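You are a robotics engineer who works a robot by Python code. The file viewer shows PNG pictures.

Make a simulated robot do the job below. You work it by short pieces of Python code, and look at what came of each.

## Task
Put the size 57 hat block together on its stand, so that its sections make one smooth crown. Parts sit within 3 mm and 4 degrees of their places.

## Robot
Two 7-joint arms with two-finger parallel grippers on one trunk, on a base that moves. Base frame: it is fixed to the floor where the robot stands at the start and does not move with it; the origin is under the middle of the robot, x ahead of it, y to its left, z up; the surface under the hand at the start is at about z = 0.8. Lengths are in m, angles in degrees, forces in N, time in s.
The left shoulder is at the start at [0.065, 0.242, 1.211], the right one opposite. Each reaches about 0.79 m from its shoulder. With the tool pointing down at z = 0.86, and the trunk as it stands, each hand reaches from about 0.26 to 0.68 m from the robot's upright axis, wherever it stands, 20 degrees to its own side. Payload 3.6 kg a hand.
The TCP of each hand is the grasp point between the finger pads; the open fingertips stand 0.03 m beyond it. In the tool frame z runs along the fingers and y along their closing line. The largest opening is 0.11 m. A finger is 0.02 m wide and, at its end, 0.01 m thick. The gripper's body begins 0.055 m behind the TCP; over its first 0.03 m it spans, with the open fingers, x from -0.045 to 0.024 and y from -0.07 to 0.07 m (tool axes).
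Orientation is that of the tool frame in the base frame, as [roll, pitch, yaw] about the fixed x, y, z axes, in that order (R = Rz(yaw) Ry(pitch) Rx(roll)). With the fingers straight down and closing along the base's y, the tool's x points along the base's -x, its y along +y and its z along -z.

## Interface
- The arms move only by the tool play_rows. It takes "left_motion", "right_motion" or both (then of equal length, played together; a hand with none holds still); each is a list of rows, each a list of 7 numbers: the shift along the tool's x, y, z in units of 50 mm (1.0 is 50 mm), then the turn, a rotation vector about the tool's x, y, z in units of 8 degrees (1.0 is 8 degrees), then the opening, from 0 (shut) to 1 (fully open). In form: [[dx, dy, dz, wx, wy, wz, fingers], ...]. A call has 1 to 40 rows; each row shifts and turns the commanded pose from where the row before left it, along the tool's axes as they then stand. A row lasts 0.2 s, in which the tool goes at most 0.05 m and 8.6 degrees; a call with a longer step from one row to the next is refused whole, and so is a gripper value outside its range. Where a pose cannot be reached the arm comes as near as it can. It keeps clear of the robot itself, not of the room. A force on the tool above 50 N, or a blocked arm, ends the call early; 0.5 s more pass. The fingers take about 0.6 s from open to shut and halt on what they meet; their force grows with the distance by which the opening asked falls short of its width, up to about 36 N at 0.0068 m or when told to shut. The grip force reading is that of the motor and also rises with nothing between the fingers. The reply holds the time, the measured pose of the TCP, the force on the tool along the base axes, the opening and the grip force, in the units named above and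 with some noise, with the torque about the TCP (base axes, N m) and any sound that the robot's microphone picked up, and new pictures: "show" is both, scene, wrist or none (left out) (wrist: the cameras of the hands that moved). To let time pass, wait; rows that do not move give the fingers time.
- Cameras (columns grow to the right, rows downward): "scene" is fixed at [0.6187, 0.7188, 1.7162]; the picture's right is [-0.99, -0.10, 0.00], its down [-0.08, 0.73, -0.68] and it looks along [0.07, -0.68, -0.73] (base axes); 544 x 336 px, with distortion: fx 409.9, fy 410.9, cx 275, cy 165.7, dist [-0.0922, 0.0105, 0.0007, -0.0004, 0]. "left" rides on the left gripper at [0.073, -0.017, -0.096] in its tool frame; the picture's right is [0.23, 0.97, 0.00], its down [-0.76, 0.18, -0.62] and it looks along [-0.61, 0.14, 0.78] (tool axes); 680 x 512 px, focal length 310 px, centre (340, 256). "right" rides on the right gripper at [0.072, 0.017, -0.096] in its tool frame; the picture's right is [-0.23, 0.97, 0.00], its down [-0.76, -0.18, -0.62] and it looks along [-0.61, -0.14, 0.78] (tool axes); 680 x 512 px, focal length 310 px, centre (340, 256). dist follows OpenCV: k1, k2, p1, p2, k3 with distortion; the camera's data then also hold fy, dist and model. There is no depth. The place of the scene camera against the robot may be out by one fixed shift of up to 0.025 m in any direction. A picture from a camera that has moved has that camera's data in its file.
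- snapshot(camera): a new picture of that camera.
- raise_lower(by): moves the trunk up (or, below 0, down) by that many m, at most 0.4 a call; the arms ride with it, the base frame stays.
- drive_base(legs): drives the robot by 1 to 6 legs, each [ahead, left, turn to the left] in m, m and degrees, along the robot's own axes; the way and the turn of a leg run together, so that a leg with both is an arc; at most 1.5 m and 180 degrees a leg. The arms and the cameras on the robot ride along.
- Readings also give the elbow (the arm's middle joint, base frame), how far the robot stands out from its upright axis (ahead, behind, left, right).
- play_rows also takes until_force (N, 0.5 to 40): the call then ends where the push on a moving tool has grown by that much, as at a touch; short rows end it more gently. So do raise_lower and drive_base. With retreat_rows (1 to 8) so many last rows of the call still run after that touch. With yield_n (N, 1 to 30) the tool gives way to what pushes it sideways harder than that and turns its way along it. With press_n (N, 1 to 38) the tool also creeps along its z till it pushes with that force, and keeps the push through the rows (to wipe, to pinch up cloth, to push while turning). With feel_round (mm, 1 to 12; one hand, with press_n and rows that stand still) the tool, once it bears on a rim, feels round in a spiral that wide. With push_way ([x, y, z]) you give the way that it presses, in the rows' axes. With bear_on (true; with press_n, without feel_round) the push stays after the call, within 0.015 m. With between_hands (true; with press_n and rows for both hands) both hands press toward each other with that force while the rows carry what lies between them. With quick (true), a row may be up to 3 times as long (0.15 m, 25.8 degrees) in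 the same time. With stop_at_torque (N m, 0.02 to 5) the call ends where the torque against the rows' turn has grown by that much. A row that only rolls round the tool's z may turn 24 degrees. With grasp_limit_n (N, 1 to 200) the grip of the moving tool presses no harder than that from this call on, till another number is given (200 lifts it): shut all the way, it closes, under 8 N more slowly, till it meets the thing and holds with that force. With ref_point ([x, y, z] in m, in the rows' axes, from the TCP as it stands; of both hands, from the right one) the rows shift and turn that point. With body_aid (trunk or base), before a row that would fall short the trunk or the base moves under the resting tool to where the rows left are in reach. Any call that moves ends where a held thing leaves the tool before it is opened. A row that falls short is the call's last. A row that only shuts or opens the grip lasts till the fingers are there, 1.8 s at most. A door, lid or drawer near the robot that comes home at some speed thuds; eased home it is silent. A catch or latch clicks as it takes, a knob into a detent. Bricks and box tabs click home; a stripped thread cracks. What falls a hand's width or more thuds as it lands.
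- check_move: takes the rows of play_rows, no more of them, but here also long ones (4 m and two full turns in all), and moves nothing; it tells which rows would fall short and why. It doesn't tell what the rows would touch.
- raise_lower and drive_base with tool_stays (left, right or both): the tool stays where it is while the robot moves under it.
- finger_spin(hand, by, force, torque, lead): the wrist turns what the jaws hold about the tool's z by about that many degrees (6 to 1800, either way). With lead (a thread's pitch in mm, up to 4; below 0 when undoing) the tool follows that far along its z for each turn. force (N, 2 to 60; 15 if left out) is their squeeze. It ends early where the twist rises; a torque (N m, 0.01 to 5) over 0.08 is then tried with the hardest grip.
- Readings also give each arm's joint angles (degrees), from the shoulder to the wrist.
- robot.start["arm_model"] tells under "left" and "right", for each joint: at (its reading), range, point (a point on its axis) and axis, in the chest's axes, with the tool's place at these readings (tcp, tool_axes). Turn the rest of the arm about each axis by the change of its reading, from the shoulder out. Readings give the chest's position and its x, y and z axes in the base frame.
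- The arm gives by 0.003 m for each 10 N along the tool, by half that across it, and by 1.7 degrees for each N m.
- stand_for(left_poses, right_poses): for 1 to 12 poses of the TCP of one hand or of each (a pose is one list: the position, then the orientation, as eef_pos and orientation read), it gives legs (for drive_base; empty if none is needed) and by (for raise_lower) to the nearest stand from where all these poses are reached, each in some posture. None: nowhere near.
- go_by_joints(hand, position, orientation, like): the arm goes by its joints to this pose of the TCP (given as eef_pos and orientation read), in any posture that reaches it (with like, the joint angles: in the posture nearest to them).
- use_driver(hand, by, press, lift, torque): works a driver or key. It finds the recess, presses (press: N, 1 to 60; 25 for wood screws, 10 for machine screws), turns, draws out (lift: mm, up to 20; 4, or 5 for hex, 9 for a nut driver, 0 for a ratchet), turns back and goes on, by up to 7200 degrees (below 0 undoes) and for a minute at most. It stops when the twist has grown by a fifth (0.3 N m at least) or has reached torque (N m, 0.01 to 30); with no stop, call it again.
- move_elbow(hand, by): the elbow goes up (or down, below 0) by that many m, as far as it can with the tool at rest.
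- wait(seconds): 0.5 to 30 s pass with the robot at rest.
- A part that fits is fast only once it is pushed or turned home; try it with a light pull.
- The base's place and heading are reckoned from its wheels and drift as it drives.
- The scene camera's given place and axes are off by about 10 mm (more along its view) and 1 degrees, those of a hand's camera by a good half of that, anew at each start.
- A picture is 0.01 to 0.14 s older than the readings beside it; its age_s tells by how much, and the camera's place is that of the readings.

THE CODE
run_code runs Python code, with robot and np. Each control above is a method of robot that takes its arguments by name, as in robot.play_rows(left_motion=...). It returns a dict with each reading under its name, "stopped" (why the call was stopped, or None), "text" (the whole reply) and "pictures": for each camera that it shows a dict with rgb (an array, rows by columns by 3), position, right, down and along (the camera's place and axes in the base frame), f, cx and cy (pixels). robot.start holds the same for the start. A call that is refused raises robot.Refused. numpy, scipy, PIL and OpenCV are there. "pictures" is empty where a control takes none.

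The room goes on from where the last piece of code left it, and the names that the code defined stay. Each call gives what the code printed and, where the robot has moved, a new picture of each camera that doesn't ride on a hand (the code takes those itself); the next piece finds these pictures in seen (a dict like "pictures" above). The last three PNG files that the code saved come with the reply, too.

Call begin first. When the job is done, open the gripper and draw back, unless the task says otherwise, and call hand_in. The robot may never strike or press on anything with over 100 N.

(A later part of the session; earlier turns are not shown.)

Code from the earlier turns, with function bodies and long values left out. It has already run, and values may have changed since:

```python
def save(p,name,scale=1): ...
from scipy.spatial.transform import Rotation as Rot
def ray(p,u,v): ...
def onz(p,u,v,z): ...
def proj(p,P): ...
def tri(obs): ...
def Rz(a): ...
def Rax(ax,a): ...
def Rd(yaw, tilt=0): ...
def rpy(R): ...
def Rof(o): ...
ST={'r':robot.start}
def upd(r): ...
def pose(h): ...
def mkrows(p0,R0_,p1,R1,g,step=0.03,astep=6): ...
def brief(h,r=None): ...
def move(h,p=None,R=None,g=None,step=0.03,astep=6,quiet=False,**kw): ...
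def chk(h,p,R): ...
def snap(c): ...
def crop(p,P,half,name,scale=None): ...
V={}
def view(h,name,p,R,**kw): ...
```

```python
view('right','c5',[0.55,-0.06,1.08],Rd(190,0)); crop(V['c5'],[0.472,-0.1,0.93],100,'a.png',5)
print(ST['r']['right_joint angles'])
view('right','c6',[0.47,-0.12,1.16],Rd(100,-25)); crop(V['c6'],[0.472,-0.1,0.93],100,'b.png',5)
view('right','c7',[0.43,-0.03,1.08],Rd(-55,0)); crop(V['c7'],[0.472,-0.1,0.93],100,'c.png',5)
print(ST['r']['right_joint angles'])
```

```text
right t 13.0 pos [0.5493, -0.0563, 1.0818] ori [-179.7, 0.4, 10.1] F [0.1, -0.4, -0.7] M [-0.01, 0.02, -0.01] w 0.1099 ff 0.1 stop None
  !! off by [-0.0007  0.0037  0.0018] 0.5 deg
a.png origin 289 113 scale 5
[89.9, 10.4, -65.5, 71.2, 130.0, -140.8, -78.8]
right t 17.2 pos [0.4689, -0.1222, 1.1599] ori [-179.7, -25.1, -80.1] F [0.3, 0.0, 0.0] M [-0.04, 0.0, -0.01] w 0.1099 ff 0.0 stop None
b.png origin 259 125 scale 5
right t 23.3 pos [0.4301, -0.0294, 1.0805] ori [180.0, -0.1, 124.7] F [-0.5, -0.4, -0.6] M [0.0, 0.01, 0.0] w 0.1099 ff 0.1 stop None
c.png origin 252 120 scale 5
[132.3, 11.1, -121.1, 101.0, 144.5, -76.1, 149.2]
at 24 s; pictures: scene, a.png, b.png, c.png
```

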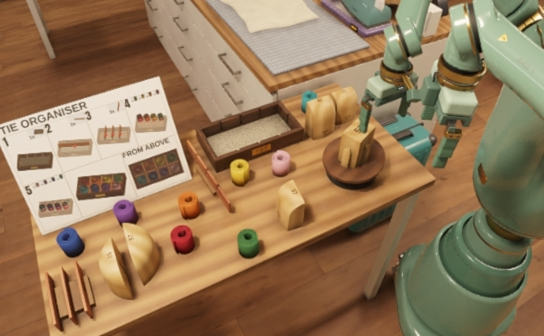

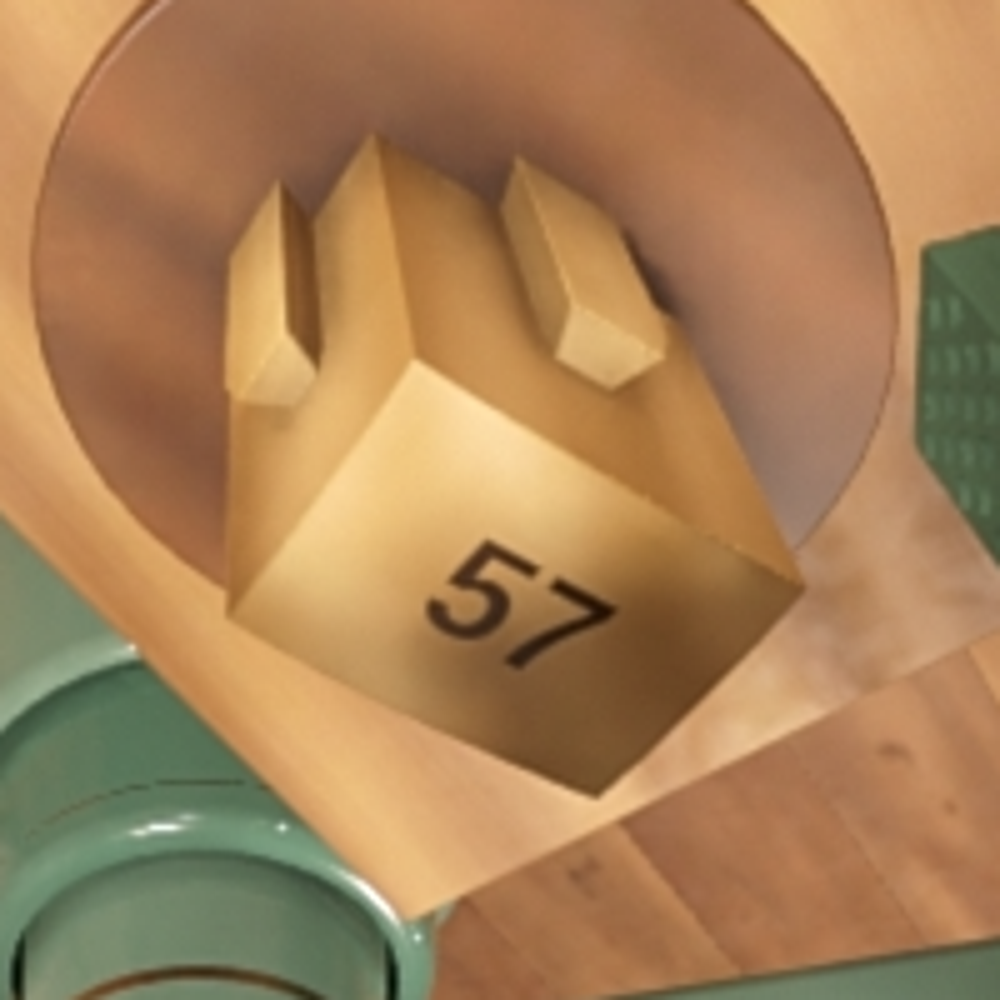

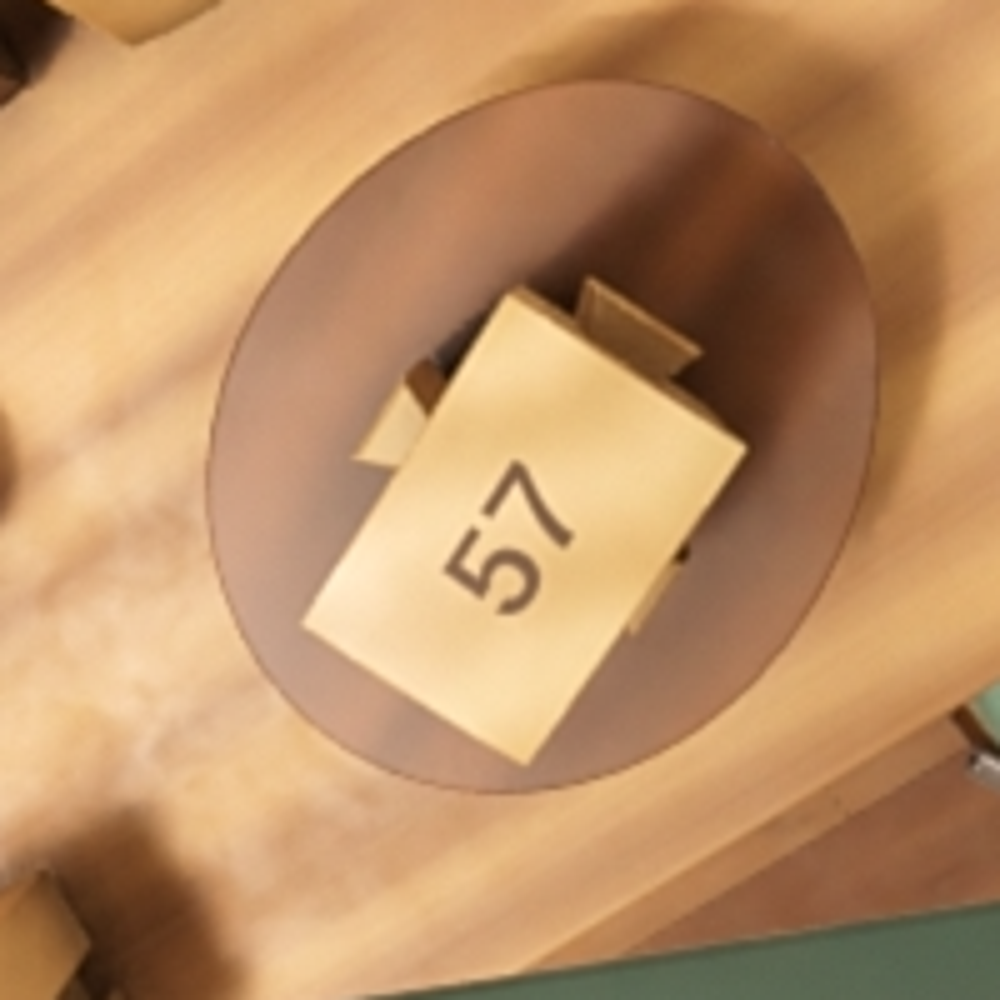

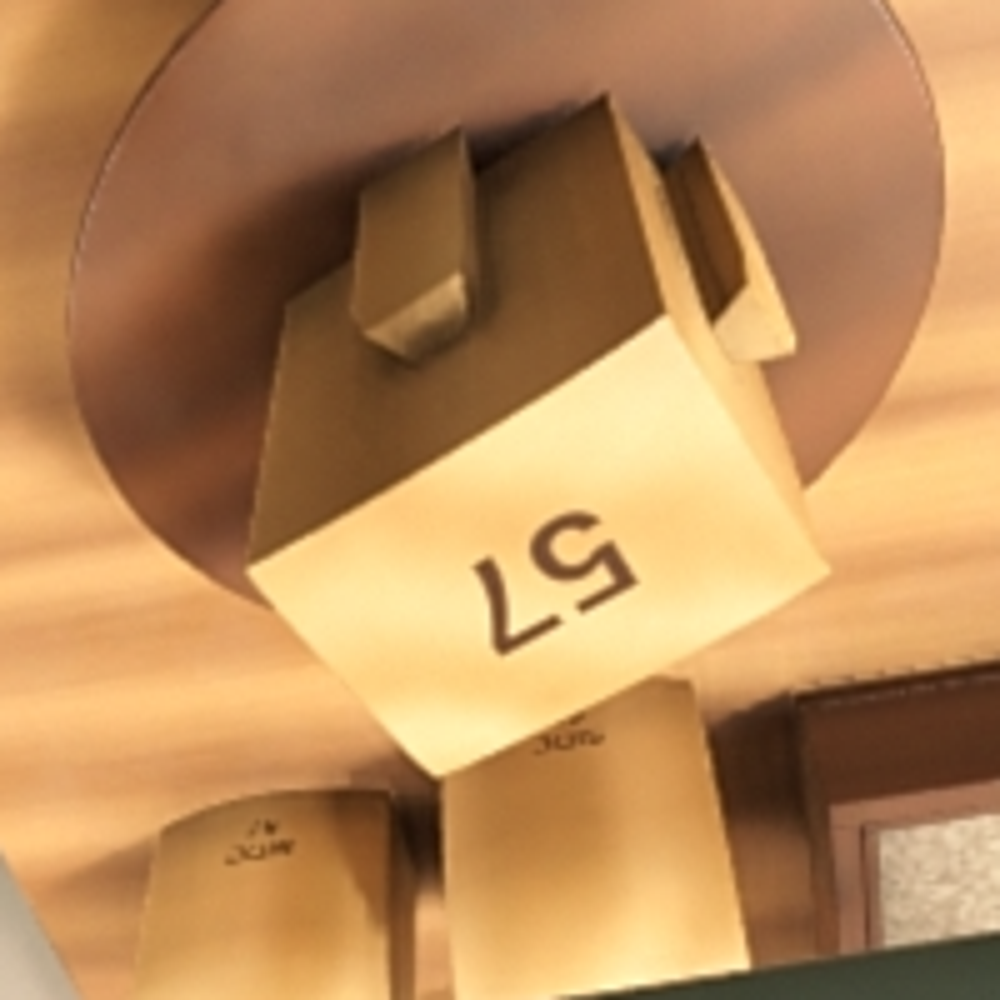

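```python
from scipy.optimize import least_squares
org={'c1':(280,95),'c2':(280,60),'c3':(275,100),'c4':(271,133),'c5':(289,113),'c6':(259,125),'c7':(252,120)}
raw={'c1':dict(TL=(640,965),TR=(298,775),BR=(508,543),BL=(856,777),bBR=(455,300),Ro1=(374,321),Bo1=(598,343),Bt1=(647,494)),
'c2':dict(TL=(647,888),TR=(226,567),BR=(467,221),BL=(907,588)),
'c3':dict(TL=(361,969),TR=(380,629),BR=(725,633),BL=(652,975),bTR=(367,367),bBR=(636,369),Ro0=(435,315),Ro1=(579,317),Rt0=(466,472),Rt1=(610,475)),
'c4':dict(TL=(256,622),TR=(664,400),BR=(806,626),BL=(427,805),bTR=(582,150),bTL=(275,340),To0=(346,240),To1=(441,186),Tt0=(362,392),Tt1=(456,338),Ro0=(658,172)),
'c5':dict(TL=(416,358),TR=(805,586),BR=(597,798),BL=(227,615),bTL=(374,133),To0=(519,155),Tt0=(576,305),Tt1=(665,355),Lo1=(279,181),Lt1=(288,336),Lt0=(241,396)),
'c6':dict(TL=(303,624),TR=(507,293),BR=(748,447),BL=(526,767),Tt0=(353,459)),
'c7':dict(TL=(831,570),TR=(438,779),BR=(248,571),BL=(668,314),bBL=(608,95),bBR=(288,303),Bo0=(461,127),Bo1=(362,188),Bt0=(459,272),Bt1=(363,332),Lo0=(698,138),Lt0=(748,284),Lt1=(797,352))}
OBS=[(v,n,org[v][0]+x/5,org[v][1]+y/5) for v in raw for n,(x,y) in raw[v].items()]
def corr(p,d):
    Rc=np.stack([p['right'],p['down'],p['along']],1)
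    U,_,Vt=np.linalg.svd(Rc);Rc=U@Vt
    q=dict(p); q['position']=p['position']+Rc@d[:3]
    Rn=Rc@Rot.from_rotvec(d[3:6]).as_matrix()
    q['right'],q['down'],q['along']=Rn[:,0],Rn[:,1],Rn[:,2]
    if len(d)>6: q['f']=p['f']*(1+d[6])
    return q
def BA(OBS,d0=None,sp=0.0004,sa=0.0015):
    names=sorted({o[1] for o in OBS}); names=[n for n in names if sum(o[1]==n for o in OBS)>1]
    OB=[o for o in OBS if o[1] in names]; vs=sorted({o[0] for o in OB})
    X0=np.array([tri([(V[v],u,w) for v,m,u,w in OB if m==n])[0] for n in names])
    def res(x):
        d=x[:6];e=x[6:6+6*len(vs)].reshape(-1,6);X=x[6+6*len(vs):].reshape(-1,3)
        ps={v:corr(corr(V[v],d),e[i]) for i,v in enumerate(vs)}
        r=[(proj(ps[v],X[names.index(n)])[0]-(u,w))/0.4 for v,n,u,w in OB]
        return np.concatenate([np.ravel(r),d[:3]/0.005,d[3:]/0.01,(e[:,:3]/sp).ravel(),(e[:,3:]/sa).ravel()])
    s=least_squares(res,np.concatenate([np.zeros(6+6*len(vs)),X0.ravel()]),x_scale=0.001)
    cov=np.linalg.inv(s.jac.T@s.jac)
    print('rms px',np.sqrt(np.mean(s.fun[:2*len(OB)]**2))*0.4,'d',s.x[:3]*1000,np.degrees(s.x[3:6]),'sd',np.sqrt(np.diag(cov))[:3]*1000,np.degrees(np.sqrt(np.diag(cov))[3:6]))
    e=s.x[6:6+6*len(vs)].reshape(-1,6)
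    for i,v in enumerate(vs): print(v,e[i,:3]*1000,np.degrees(e[i,3:]))
    return s.x[:6],dict(zip(names,s.x[6+6*len(vs):].reshape(-1,3)))
dR_,PT=BA(OBS)
for n in PT: print(n,PT[n])
```

```text
rms px 0.29712165190217105 d [-6.1828  2.7319 -3.5858] [-0.0363  0.4717  0.0866] sd [1.0908 1.4321 3.0323] [0.1986 0.2344 0.2902]
c1 [ 0.3074  0.0811 -0.5717] [0.0586 0.0937 0.0195]
c2 [ 0.1075 -0.0499  0.1248] [0.0021 0.013  0.0116]
c3 [-0.2926  0.0648  0.1823] [-0.0355 -0.1005 -0.02  ]
c4 [ 0.0915 -0.134   0.0293] [ 0.0206  0.0212 -0.0035]
c5 [-0.1039  0.0892 -0.3903] [-0.0116  0.0128 -0.0508]
c6 [ 0.0709 -0.0272  0.1124] [0.0113 0.0211 0.0095]
c7 [-0.2201 -0.0066  0.4899] [-0.0463 -0.0507  0.0356]
BL [ 0.4694 -0.0455  0.9635]
BR [ 0.4244 -0.113   0.9645]
Bo1 [ 0.4307 -0.0818  0.8644]
Bt1 [ 0.4332 -0.0826  0.9277]
Lt0 [ 0.4922 -0.0493  0.9265]
Lt1 [ 0.5053 -0.0573  0.9293]
Ro0 [ 0.454  -0.1463  0.8616]
Ro1 [ 0.4288 -0.1295  0.862 ]
TL [ 0.5166 -0.0771  0.9637]
TR [ 0.4716 -0.1444  0.9647]
To0 [ 0.5105 -0.1073  0.8621]
Tt0 [ 0.5083 -0.1083  0.9289]
Tt1 [ 0.4968 -0.125   0.9277]
bBR [ 0.4238 -0.1127  0.8622]
bTL [ 0.516  -0.0776  0.8606]
bTR [ 0.4719 -0.1449  0.8632]
at 24 s; pictures: none, as the robot has not moved
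```

```python
DC={'right':dR_,'left':np.zeros(6)}
for v in V: V[v].setdefault('hand','right')
def C(v): 
    p=V[v] if isinstance(v,str) else v
    return corr(p,DC[p['hand']])
cc=np.mean([PT[k] for k in ('TL','TR','BL','BR')],0)
ax=(PT['BL']-PT['BR']+PT['TL']-PT['TR']);ay=(PT['BL']-PT['TL']+PT['BR']-PT['TR'])
print(cc,np.degrees(np.arctan2(ax[1],ax[0])),np.degrees(np.arctan2(ay[1],ay[0]))-90)
CY=56.25; C0=np.array([cc[0],cc[1],0.862])
for n in PT: print(n,Rz(CY).T@(PT[n]-C0)*1000)
for v in raw:
    for n,(x,y) in raw[v].items():
        if n[1]=='o': print(v,n,Rz(CY).T@(onz(C(v),org[v][0]+x/5,org[v][1]+y/5,0.862)-C0)*1000)
        if n[1]=='t': print(v,n,Rz(CY).T@(onz(C(v),org[v][0]+x/5,org[v][1]+y/5,0.928)-C0)*1000)
view('right','s1',[0.45,-0.27,1.06],Rd(-55,0)); save(V['s1'],'a.png',1.5)
view('right','s2',[0.50,-0.36,1.06],Rd(20,-25)); save(V['s2'],'b.png',1.5)
view('right','s3',[0.52,-0.43,1.06],Rd(110,-5)); save(V['s3'],'c.png',1.5)
```

```text
[ 0.4705 -0.095   0.9641] 56.256026218486724 56.2765384800594
BL [ 40.554   28.3757 101.5205]
BR [-40.5803  28.3762 102.546 ]
Bo1 [-11.1987  40.4278   2.4494]
Bt1 [-10.3887  37.9018  65.7291]
Lt0 [50.0676  7.3579 64.4914]
Lt1 [50.6283 -7.9816 67.3022]
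Ro0 [-51.8124 -14.821   -0.4383]
Ro1 [-51.8851  15.5303  -0.0477]
TL [ 40.4795 -28.3672 101.7425]
TR [-40.4532 -28.3847 102.7415]
To0 [ 11.9939 -40.0622   0.1077]
Tt0 [  9.9386 -38.8226  66.8824]
Tt1 [-10.3268 -38.5538  65.7344]
bBR [-40.713   28.9741   0.1823]
bTL [ 39.7752 -28.1913  -1.45  ]
bTR [-40.7465 -28.9204   1.1875]
c1 Ro1 [-52.0779  14.5522   0.    ]
c1 Bo1 [-10.5687  38.2836   0.    ]
c1 Bt1 [-10.8614  36.573   66.    ]
c3 Ro0 [-52.3492 -13.9429   0.    ]
c3 Ro1 [-52.5535  16.4838   0.    ]
c3 Rt0 [-50.231  -11.7656  66.    ]
c3 Rt1 [-50.1869  14.0411  66.    ]
c4 To0 [ 12.3364 -39.8496   0.    ]
c4 To1 [-11.5201 -38.5733   0.    ]
c4 Tt0 [ 10.2762 -38.7192  66.    ]
c4 Tt1 [-10.1262 -38.3758  66.    ]
c4 Ro0 [-51.5444 -14.9149   0.    ]
c5 To0 [ 11.8988 -40.0973   0.    ]
c5 Tt0 [  9.3939 -38.1541  66.    ]
c5 Tt1 [-10.1136 -38.7701  66.    ]
c5 Lo1 [ 51.5368 -10.291    0.    ]
c5 Lt1 [49.4238 -7.6722 66.    ]
c5 Lt0 [50.6233  6.5915 66.    ]
c6 Tt0 [ 10.7033 -39.2526  66.    ]
c7 Bo0 [12.9527 39.3834  0.    ]
c7 Bo1 [-11.3     40.5362   0.    ]
c7 Bt0 [10.4783 38.3907 66.    ]
c7 Bt1 [-9.7956 38.6808 66.    ]
c7 Lo0 [51.9902  9.8855  0.    ]
c7 Lt0 [50.6498  8.1384 66.    ]
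c7 Lt1 [51.925  -8.4323 66.    ]
right t 26.0 pos [0.4495, -0.2719, 1.0592] ori [-179.9, -0.1, 124.8] F [0.4, 0.3, -0.1] M [-0.03, -0.02, -0.03] w 0.1099 ff 0.0 stop None
right t 29.7 pos [0.5009, -0.3589, 1.0604] ori [179.9, -25.2, -159.5] F [-0.3, -0.9, -0.3] M [0.0, 0.01, -0.05] w 0.1099 ff 0.1 stop None
right t 33.8 pos [0.5204, -0.4306, 1.0597] ori [-179.9, -4.9, -69.9] F [-0.3, -0.2, 0.5] M [0.02, 0.0, -0.02] w 0.1099 ff 0.1 stop None
at 34 s; pictures: scene, a.png, b.png, c.png
```

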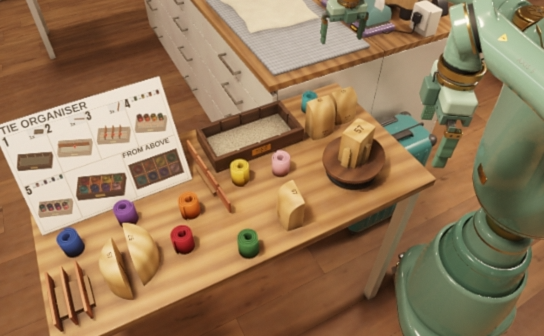

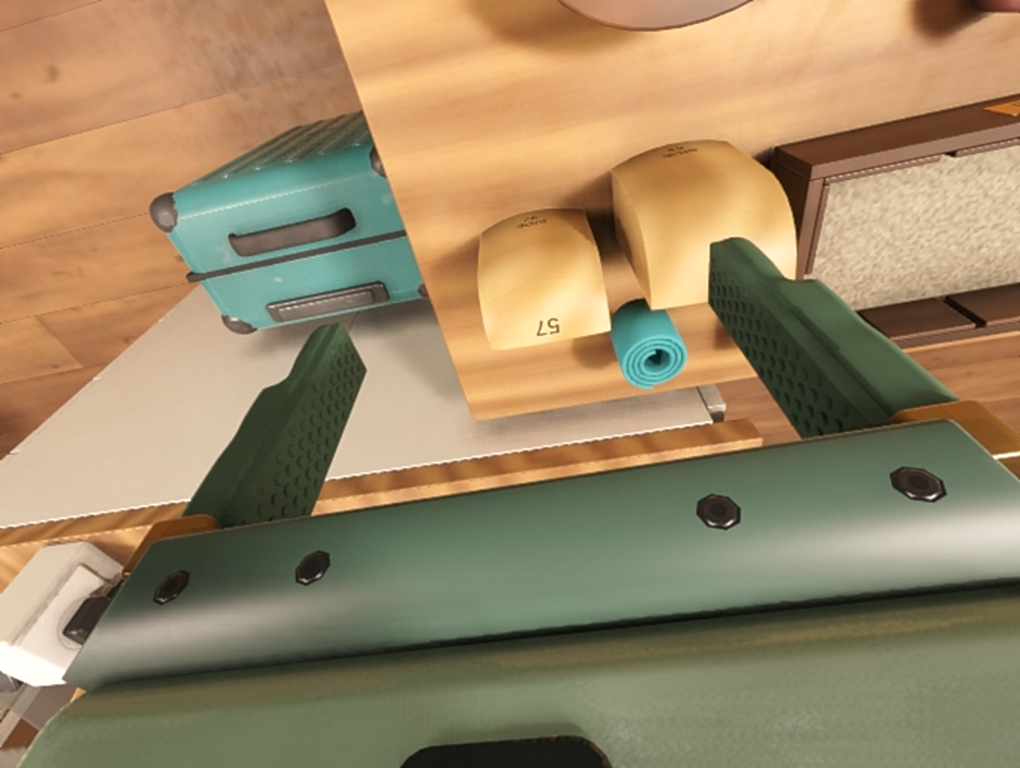

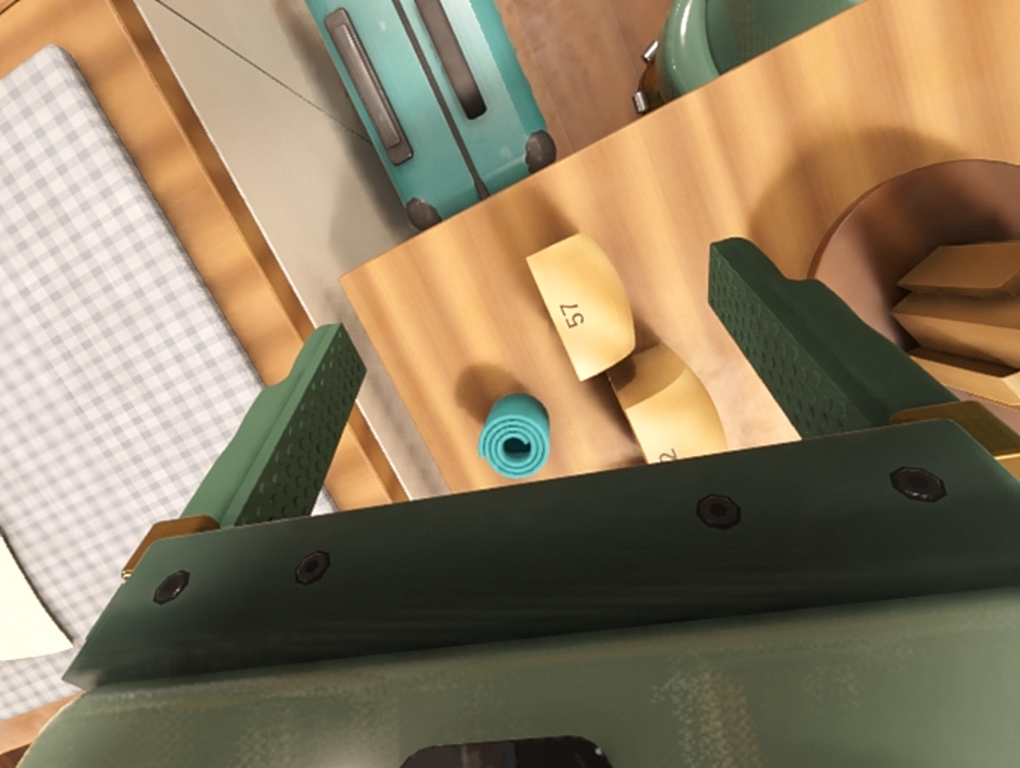

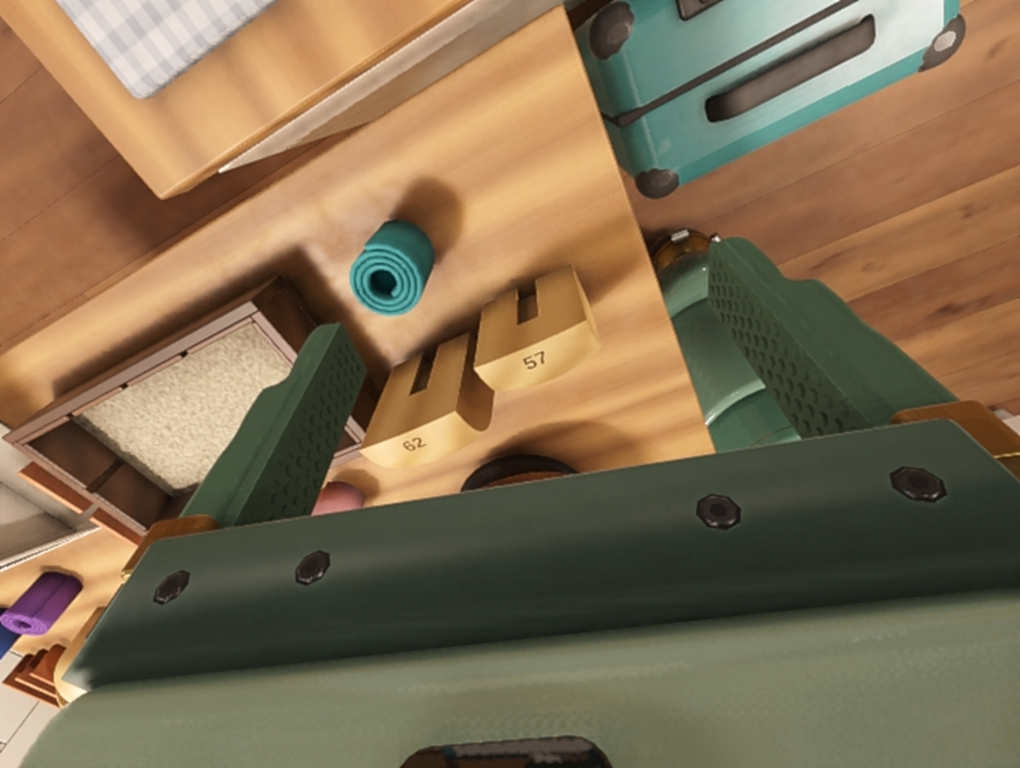

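```python
crop(V['s1'],(390,170),100,'a.png',5)
crop(V['s2'],(400,230),100,'b.png',5)
crop(V['s3'],(325,240),100,'c.png',5)
```

```text
a.png origin 290 70 scale 5
b.png origin 300 130 scale 5
c.png origin 225 140 scale 5
at 34 s; pictures: a.png, b.png, c.png
```

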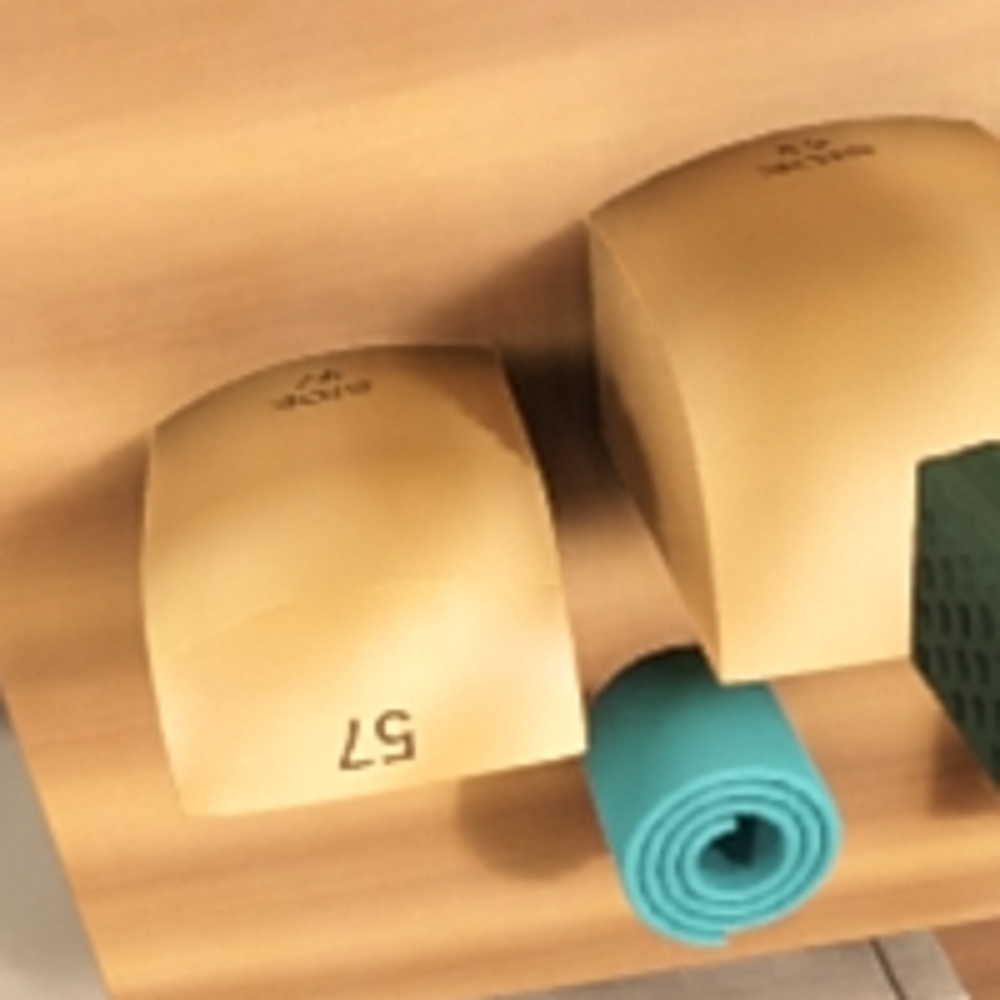

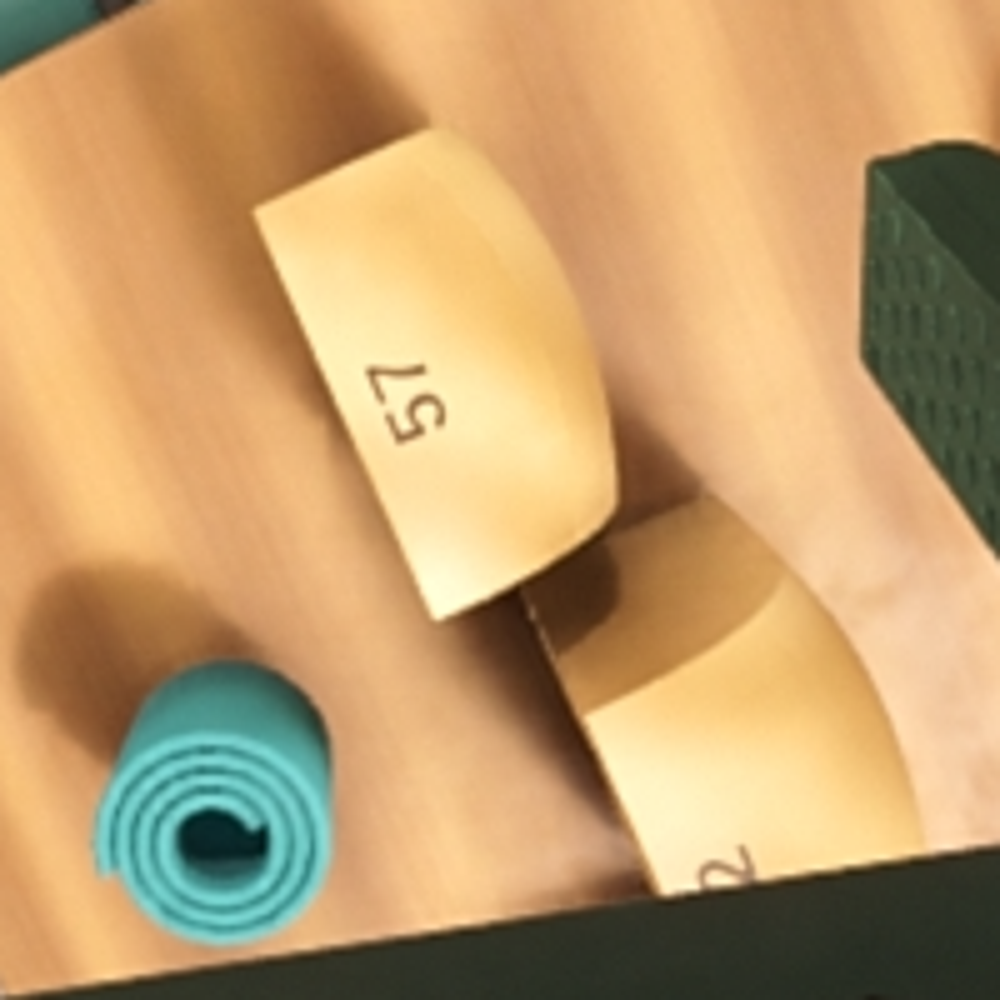

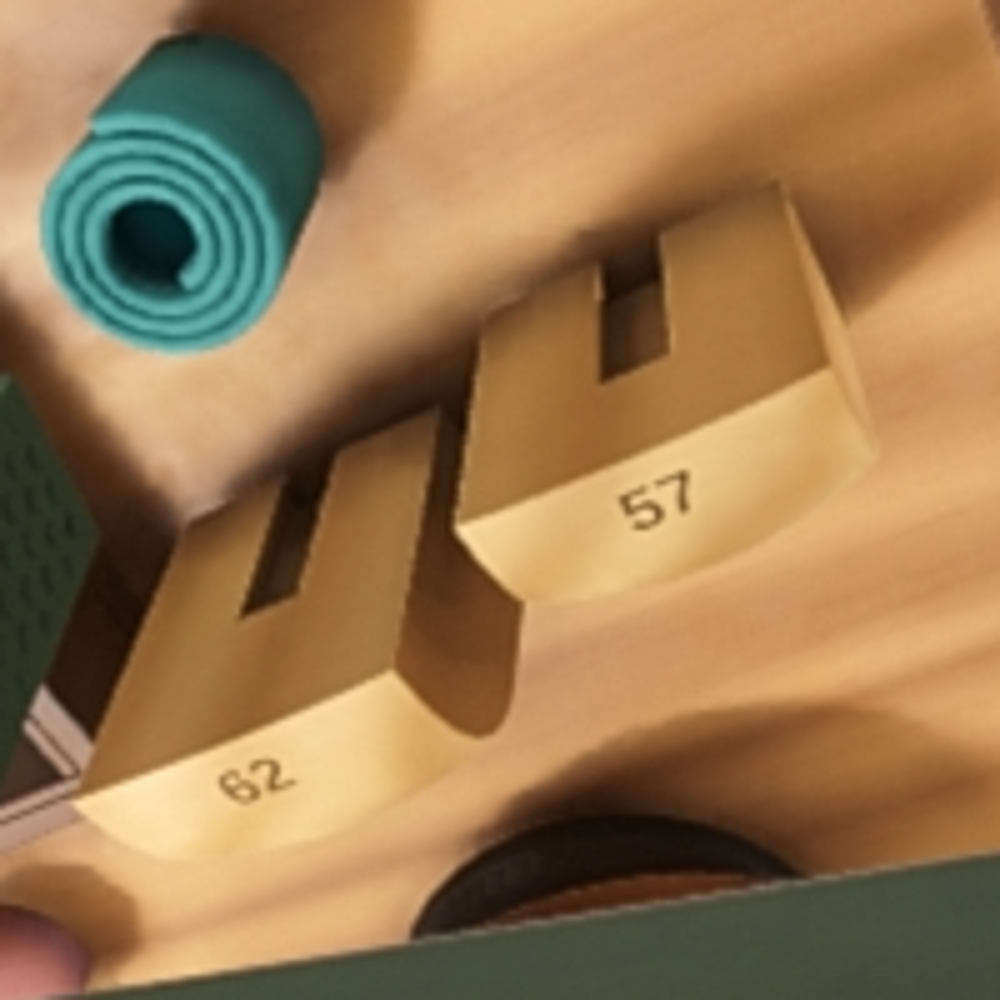

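```python
org.update(s1=(290,70),s2=(300,130),s3=(225,140))
def O(v,x,y,s=5): return (C(v),org[v][0]+x/s,org[v][1]+y/s)
A1=tri([O('s1',187,817),O('s2',252,211),O('s3',831,369)]);print('top inner far from 62',A1)
A2=tri([O('s1',588,753),O('s2',438,623),O('s3',455,526)]);print('top inner near 62',A2)
B1=tri([O('s1',722,683),O('s2',586,714),O('s3',394,670)]);print('62 top',B1)
B2=tri([O('s1',587,216),O('s2',707,489)]);print('62 bottom outer',B2)
B3=tri([O('s3',441,407),O('s2',520,590)]);print('62 bottom inner',B3)
print(tri([(C('s1'),472/1.5,419/1.5),(C('s2'),340/1.5,278/1.5),(C('s3'),565/1.5,3/1.5)]))
d=A2[0]-A1[0];print(np.linalg.norm(d),np.degrees(np.arctan2(d[1],d[0])))
for zt in (0.80,):
  for n,o in dict(bi1=O('s3',779,183),bi2=O('s3',482,313),sl1=O('s3',660,233),sl2=O('s3',597,263),bo1=O('s1',153,427),bo2=O('s1',495,347),bom=O('s1',320,355)).items(): print(n,onz(*o,zt))
```

```text
top inner far from 62 (array([ 0.4712, -0.3728,  0.901 ]), [0.001, 0.0012, 0.0004])
top inner near 62 (array([ 0.5385, -0.3284,  0.9017]), [0.0003, 0.0005, 0.0002])
62 top (array([ 0.5476, -0.3007,  0.9144]), [0.0002, 0.0005, 0.0003])
62 bottom outer (array([ 0.5189, -0.259 ,  0.7973]), [0.001, 0.001])
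62 bottom inner (array([ 0.549 , -0.2994,  0.7977]), [0.0013, 0.0013])
(array([ 0.5076, -0.5344,  0.7916]), [0.0002, 0.0011, 0.0013])
0.08061776720839837 33.35193773247358
bi1 [ 0.471  -0.3727  0.8   ]
bi2 [ 0.5394 -0.3295  0.8   ]
sl1 [ 0.4977 -0.3564  0.8   ]
sl2 [ 0.5121 -0.3467  0.8   ]
bo1 [ 0.4475 -0.3369  0.8   ]
bo2 [ 0.5135 -0.2905  0.8   ]
bom [ 0.4772 -0.307   0.8   ]
at 34 s; pictures: none, as the robot has not moved
```

```python
view('right','s4',[0.43,-0.33,1.04],Rd(15,0)); crop(V['s4'],[0.495,-0.33,0.85],80,'a.png',6)
move('right',[0.45,-0.33,1.12],Rd(15,0))
print(chk('left',[0.55,0.07,1.08],Rd(0)))
r=upd(robot.go_by_joints(hand='left',position=[0.55,0.09,1.08],orientation=rpy(Rd(0)))); print(r['text'])
upd(robot.wait(seconds=0.5)); V['a1']=snap('left');V['a1']['hand']='left'; save(V['a1'],'b.png',1.5)
```

```text
right t 37.9 pos [0.4293, -0.3301, 1.0389] ori [-179.9, 0.1, -165.0] F [-0.2, 0.3, -0.7] M [-0.01, -0.02, -0.01] w 0.1099 ff 0.1 stop None
a.png origin 259 107 scale 6
right t 39.4 pos [0.4494, -0.3313, 1.1217] ori [179.9, 0.1, -164.9] F [-0.4, -0.3, -1.0] M [0.0, 0.02, -0.02] w 0.1099 ff 0.0 stop None
every row is in reach
time: 41.2
left_eef_pos: [0.5481, 0.0889, 1.0807]
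left_orientation: [-179.8, 0.1, -180.0]
left_contact_force: [-1.5, 0.3, 0.0]
left_moment: [0.01, -0.13, -0.01]
left_width: 0.11
left_finger_force: 0.1
left_joint angles: [101.7, 18.7, -84.8, 75.5, 133.4, -120.0, 98.0]
left_elbow: [0.3698, 0.3147, 1.2298]
right_eef_pos: [0.4473, -0.3298, 1.1204]
right_orientation: [180.0, 0.2, -164.9]
right_contact_force: [-1.5, -0.6, -0.1]
right_moment: [0.03, -0.1, -0.01]
right_width: 0.1099
right_finger_force: 0.1
right_joint angles: [117.9, 63.0, -96.8, 106.4, 144.2, -121.8, 70.7]
right_elbow: [0.2245, -0.5059, 1.2632]
trunk travel left (down, up): [-0.327, 0.436]
robot x, y, heading: [-0.0007, -0.0012, -0.1]
stands out: [0.602, 0.303, 0.383, 0.574]
chest position: [0.0436, -0.0001, 1.2086]
chest axes: [[0.992, -0.0001, -0.1266], [0.0, 1.0, -0.0002], [0.1266, 0.0002, 0.992]]
at 42 s; pictures: scene, a.png, b.png
```

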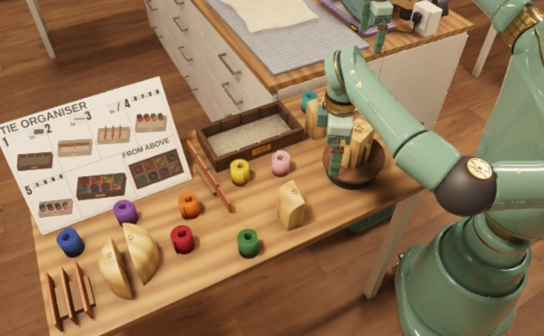

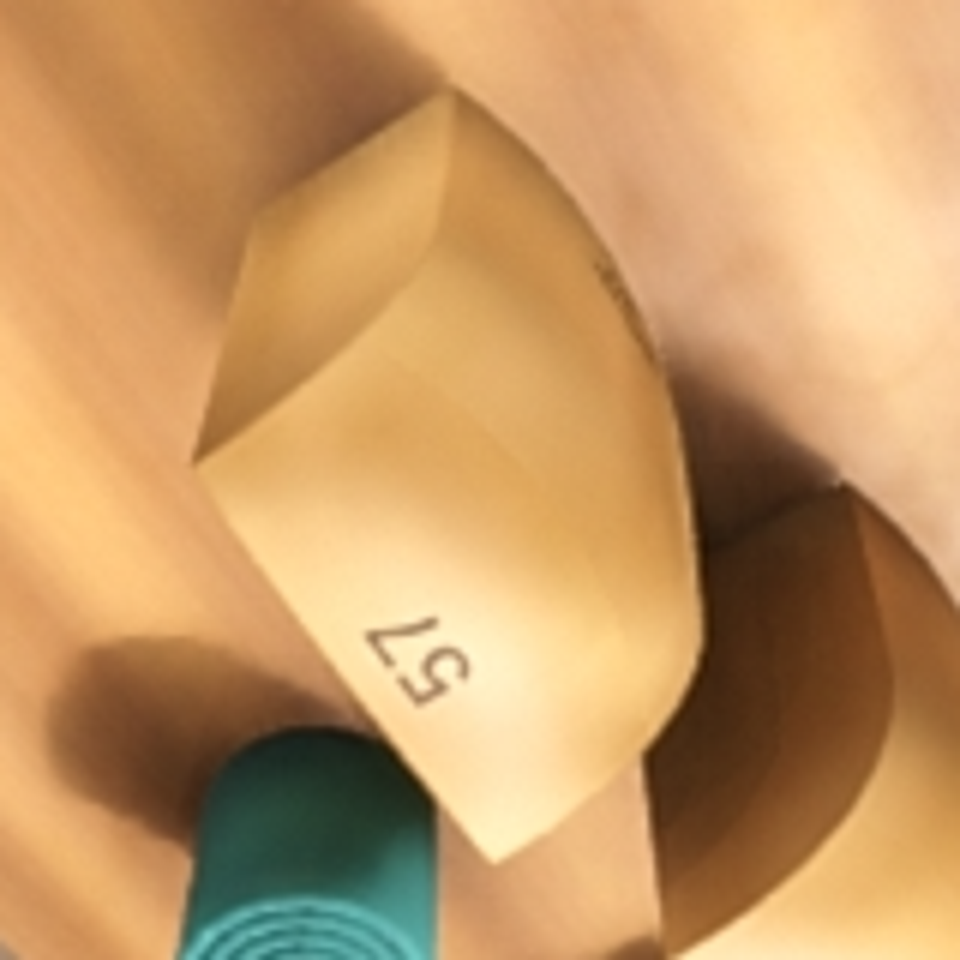

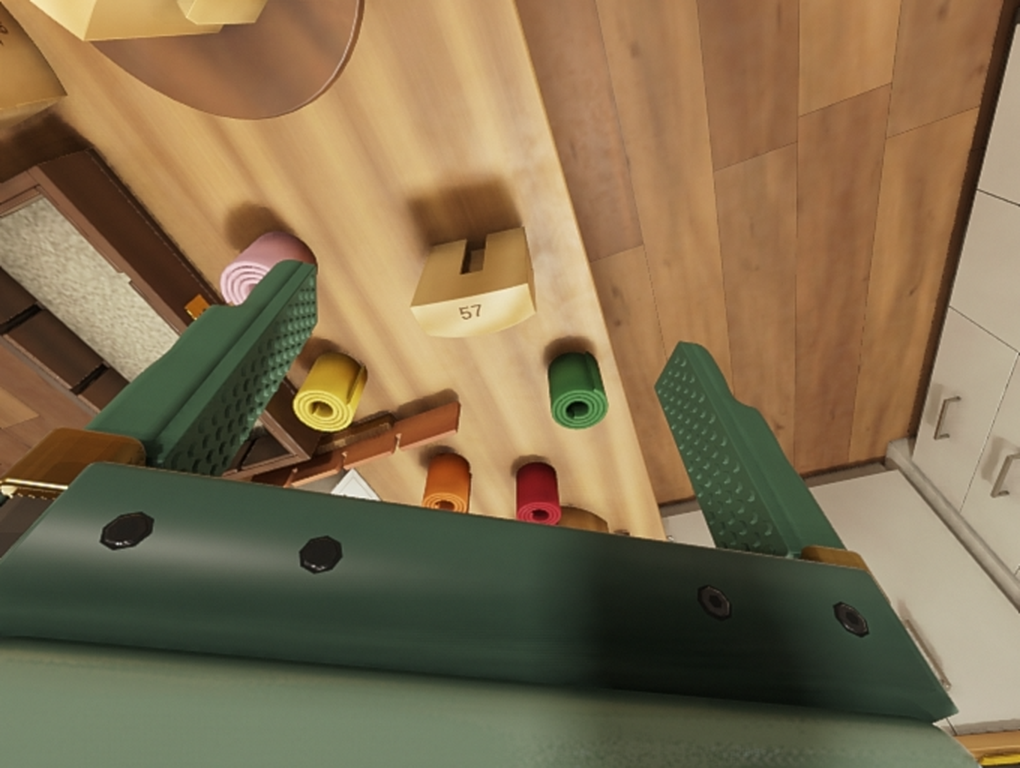

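```python
view('left','g1',[0.76,0.27,1.05],Rd(0,35)); crop(V['g1'],[1.02,0.27,0.85],100,'a.png',5)
view('left','a2',[0.62,0.13,1.03],Rd(-60,0)); crop(V['a2'],[0.635,0.07,0.85],80,'b.png',6)
view('left','a3',[0.62,0.01,1.03],Rd(60,0)); crop(V['a3'],[0.635,0.07,0.85],80,'c.png',6)
```

```text
left t 44.2 pos [0.7617, 0.2712, 1.0495] ori [179.6, 34.6, 179.5] F [0.2, 0.3, 0.5] M [0.03, -0.01, 0.01] w 0.11 ff 0.1 stop None
a.png origin 222 68 scale 5
left t 47.6 pos [0.6209, 0.1289, 1.0302] ori [179.8, 0.2, 120.1] F [0.0, 0.0, 0.2] M [-0.01, -0.01, -0.02] w 0.11 ff 0.1 stop None
b.png origin 228 99 scale 6
left t 52.4 pos [0.6203, 0.0089, 1.0314] ori [-179.9, 0.0, -119.8] F [-0.1, -1.0, 0.7] M [-0.01, 0.0, 0.0] w 0.11 ff 0.0 stop None
c.png origin 264 110 scale 6
at 53 s; pictures: scene, a.png, b.png, c.png
```

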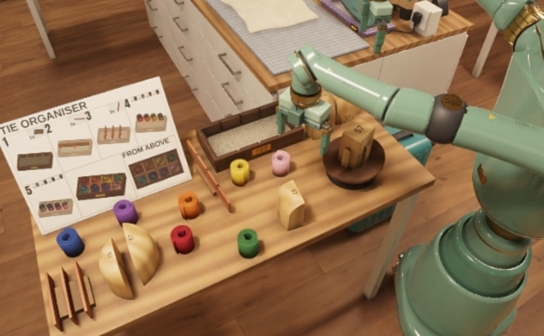

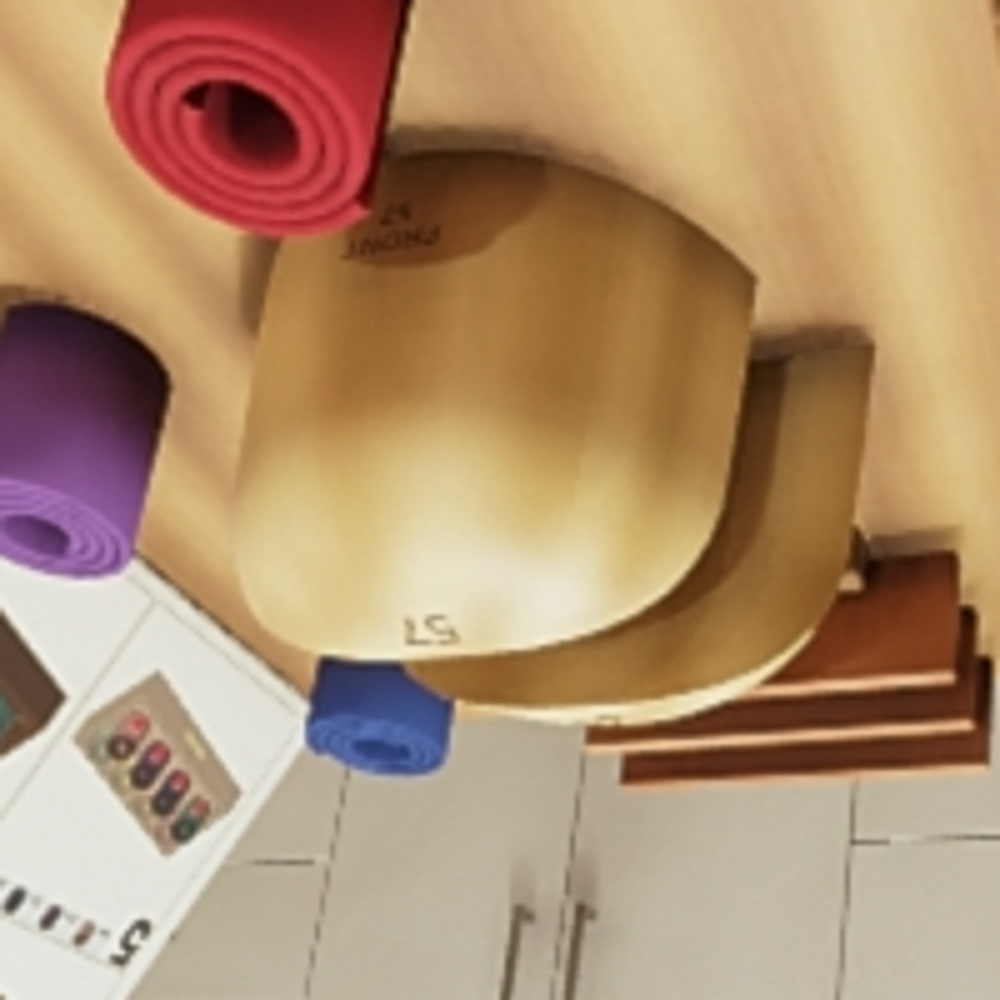

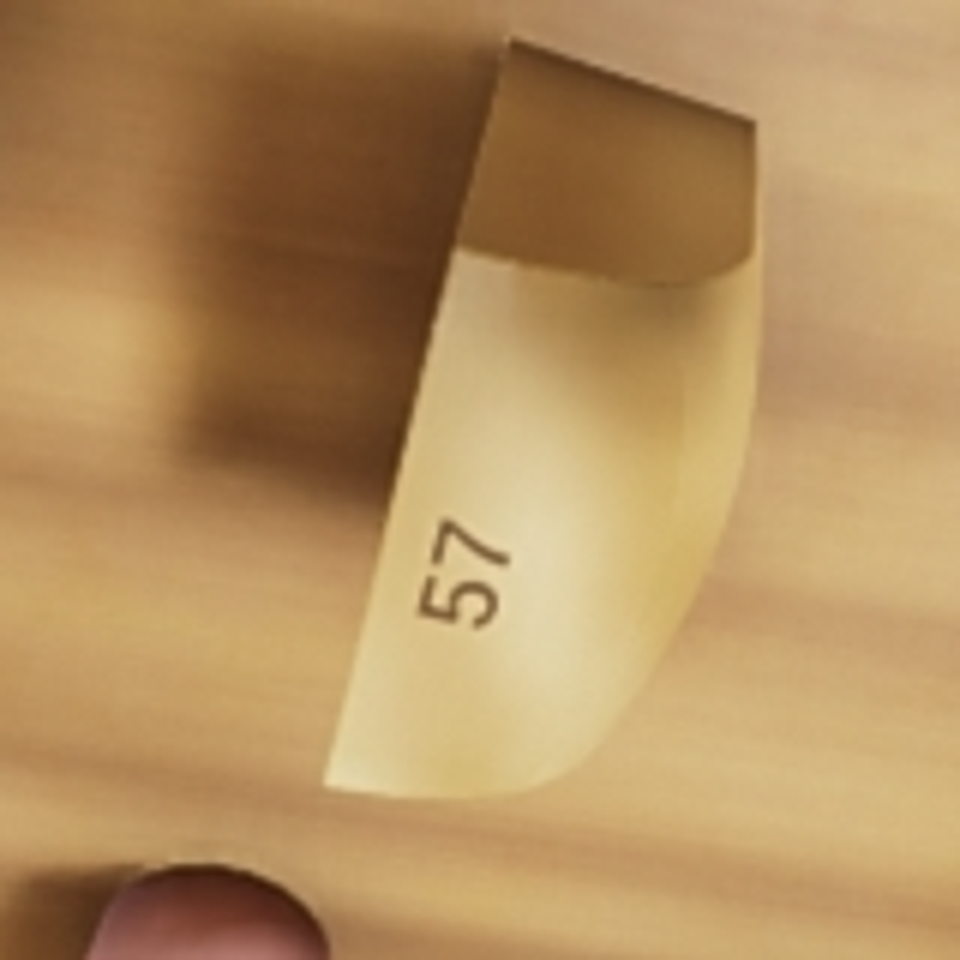

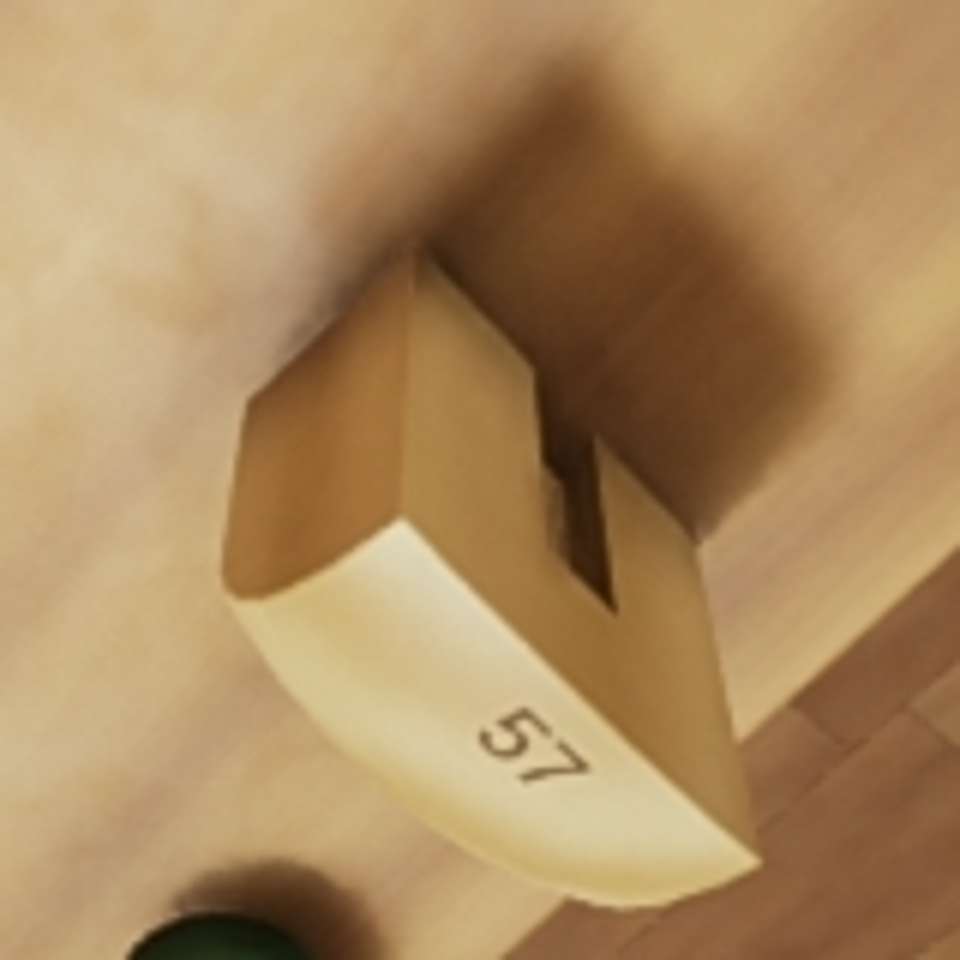

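```python
move('left',[0.60,0.02,1.08],Rd(30))
view('left','l1',[0.43,-0.03,1.08],Rd(-55,0)); crop(V['l1'],[0.472,-0.1,0.93],100,'a.png',5)
view('left','l2',[0.52,-0.03,1.08],Rd(-140,0)); crop(V['l2'],[0.472,-0.1,0.93],100,'b.png',5)
print(ST['r']['left_joint angles'])
view('left','l3',[0.49,-0.09,1.10],Rd(0,-25)); crop(V['l3'],[0.472,-0.1,0.93],100,'c.png',5)
```

```text
left t 54.4 pos [0.602, 0.0207, 1.0789] ori [179.7, -0.3, -149.8] F [-0.5, 0.1, 0.0] M [0.01, -0.01, 0.03] w 0.11 ff 0.0 stop None
left t 57.9 pos [0.4292, -0.0306, 1.079] ori [179.9, 0.4, 124.8] F [0.1, 0.1, 0.8] M [0.01, -0.01, 0.0] w 0.11 ff 0.0 stop None
a.png origin 215 120 scale 5
left t 61.8 pos [0.5203, -0.0302, 1.0799] ori [-179.5, 0.2, 40.3] F [-0.3, -0.5, -1.2] M [0.01, 0.0, 0.0] w 0.11 ff 0.0 stop None
b.png origin 246 125 scale 5
[90.5, -1.8, -66.4, 66.5, 128.1, -140.4, -21.2]
left t 66.3 pos [0.496, -0.0723, 1.0941] ori [-173.0, -19.4, 143.1] F [0.5, 1.2, 0.2] M [0.0, 0.0, 0.01] w 0.11 ff 0.0 stop None
  !! off by [ 0.006   0.0177 -0.0059] 35.3 deg
c.png origin 207 84 scale 5
at 67 s; pictures: scene, a.png, b.png, c.png
```

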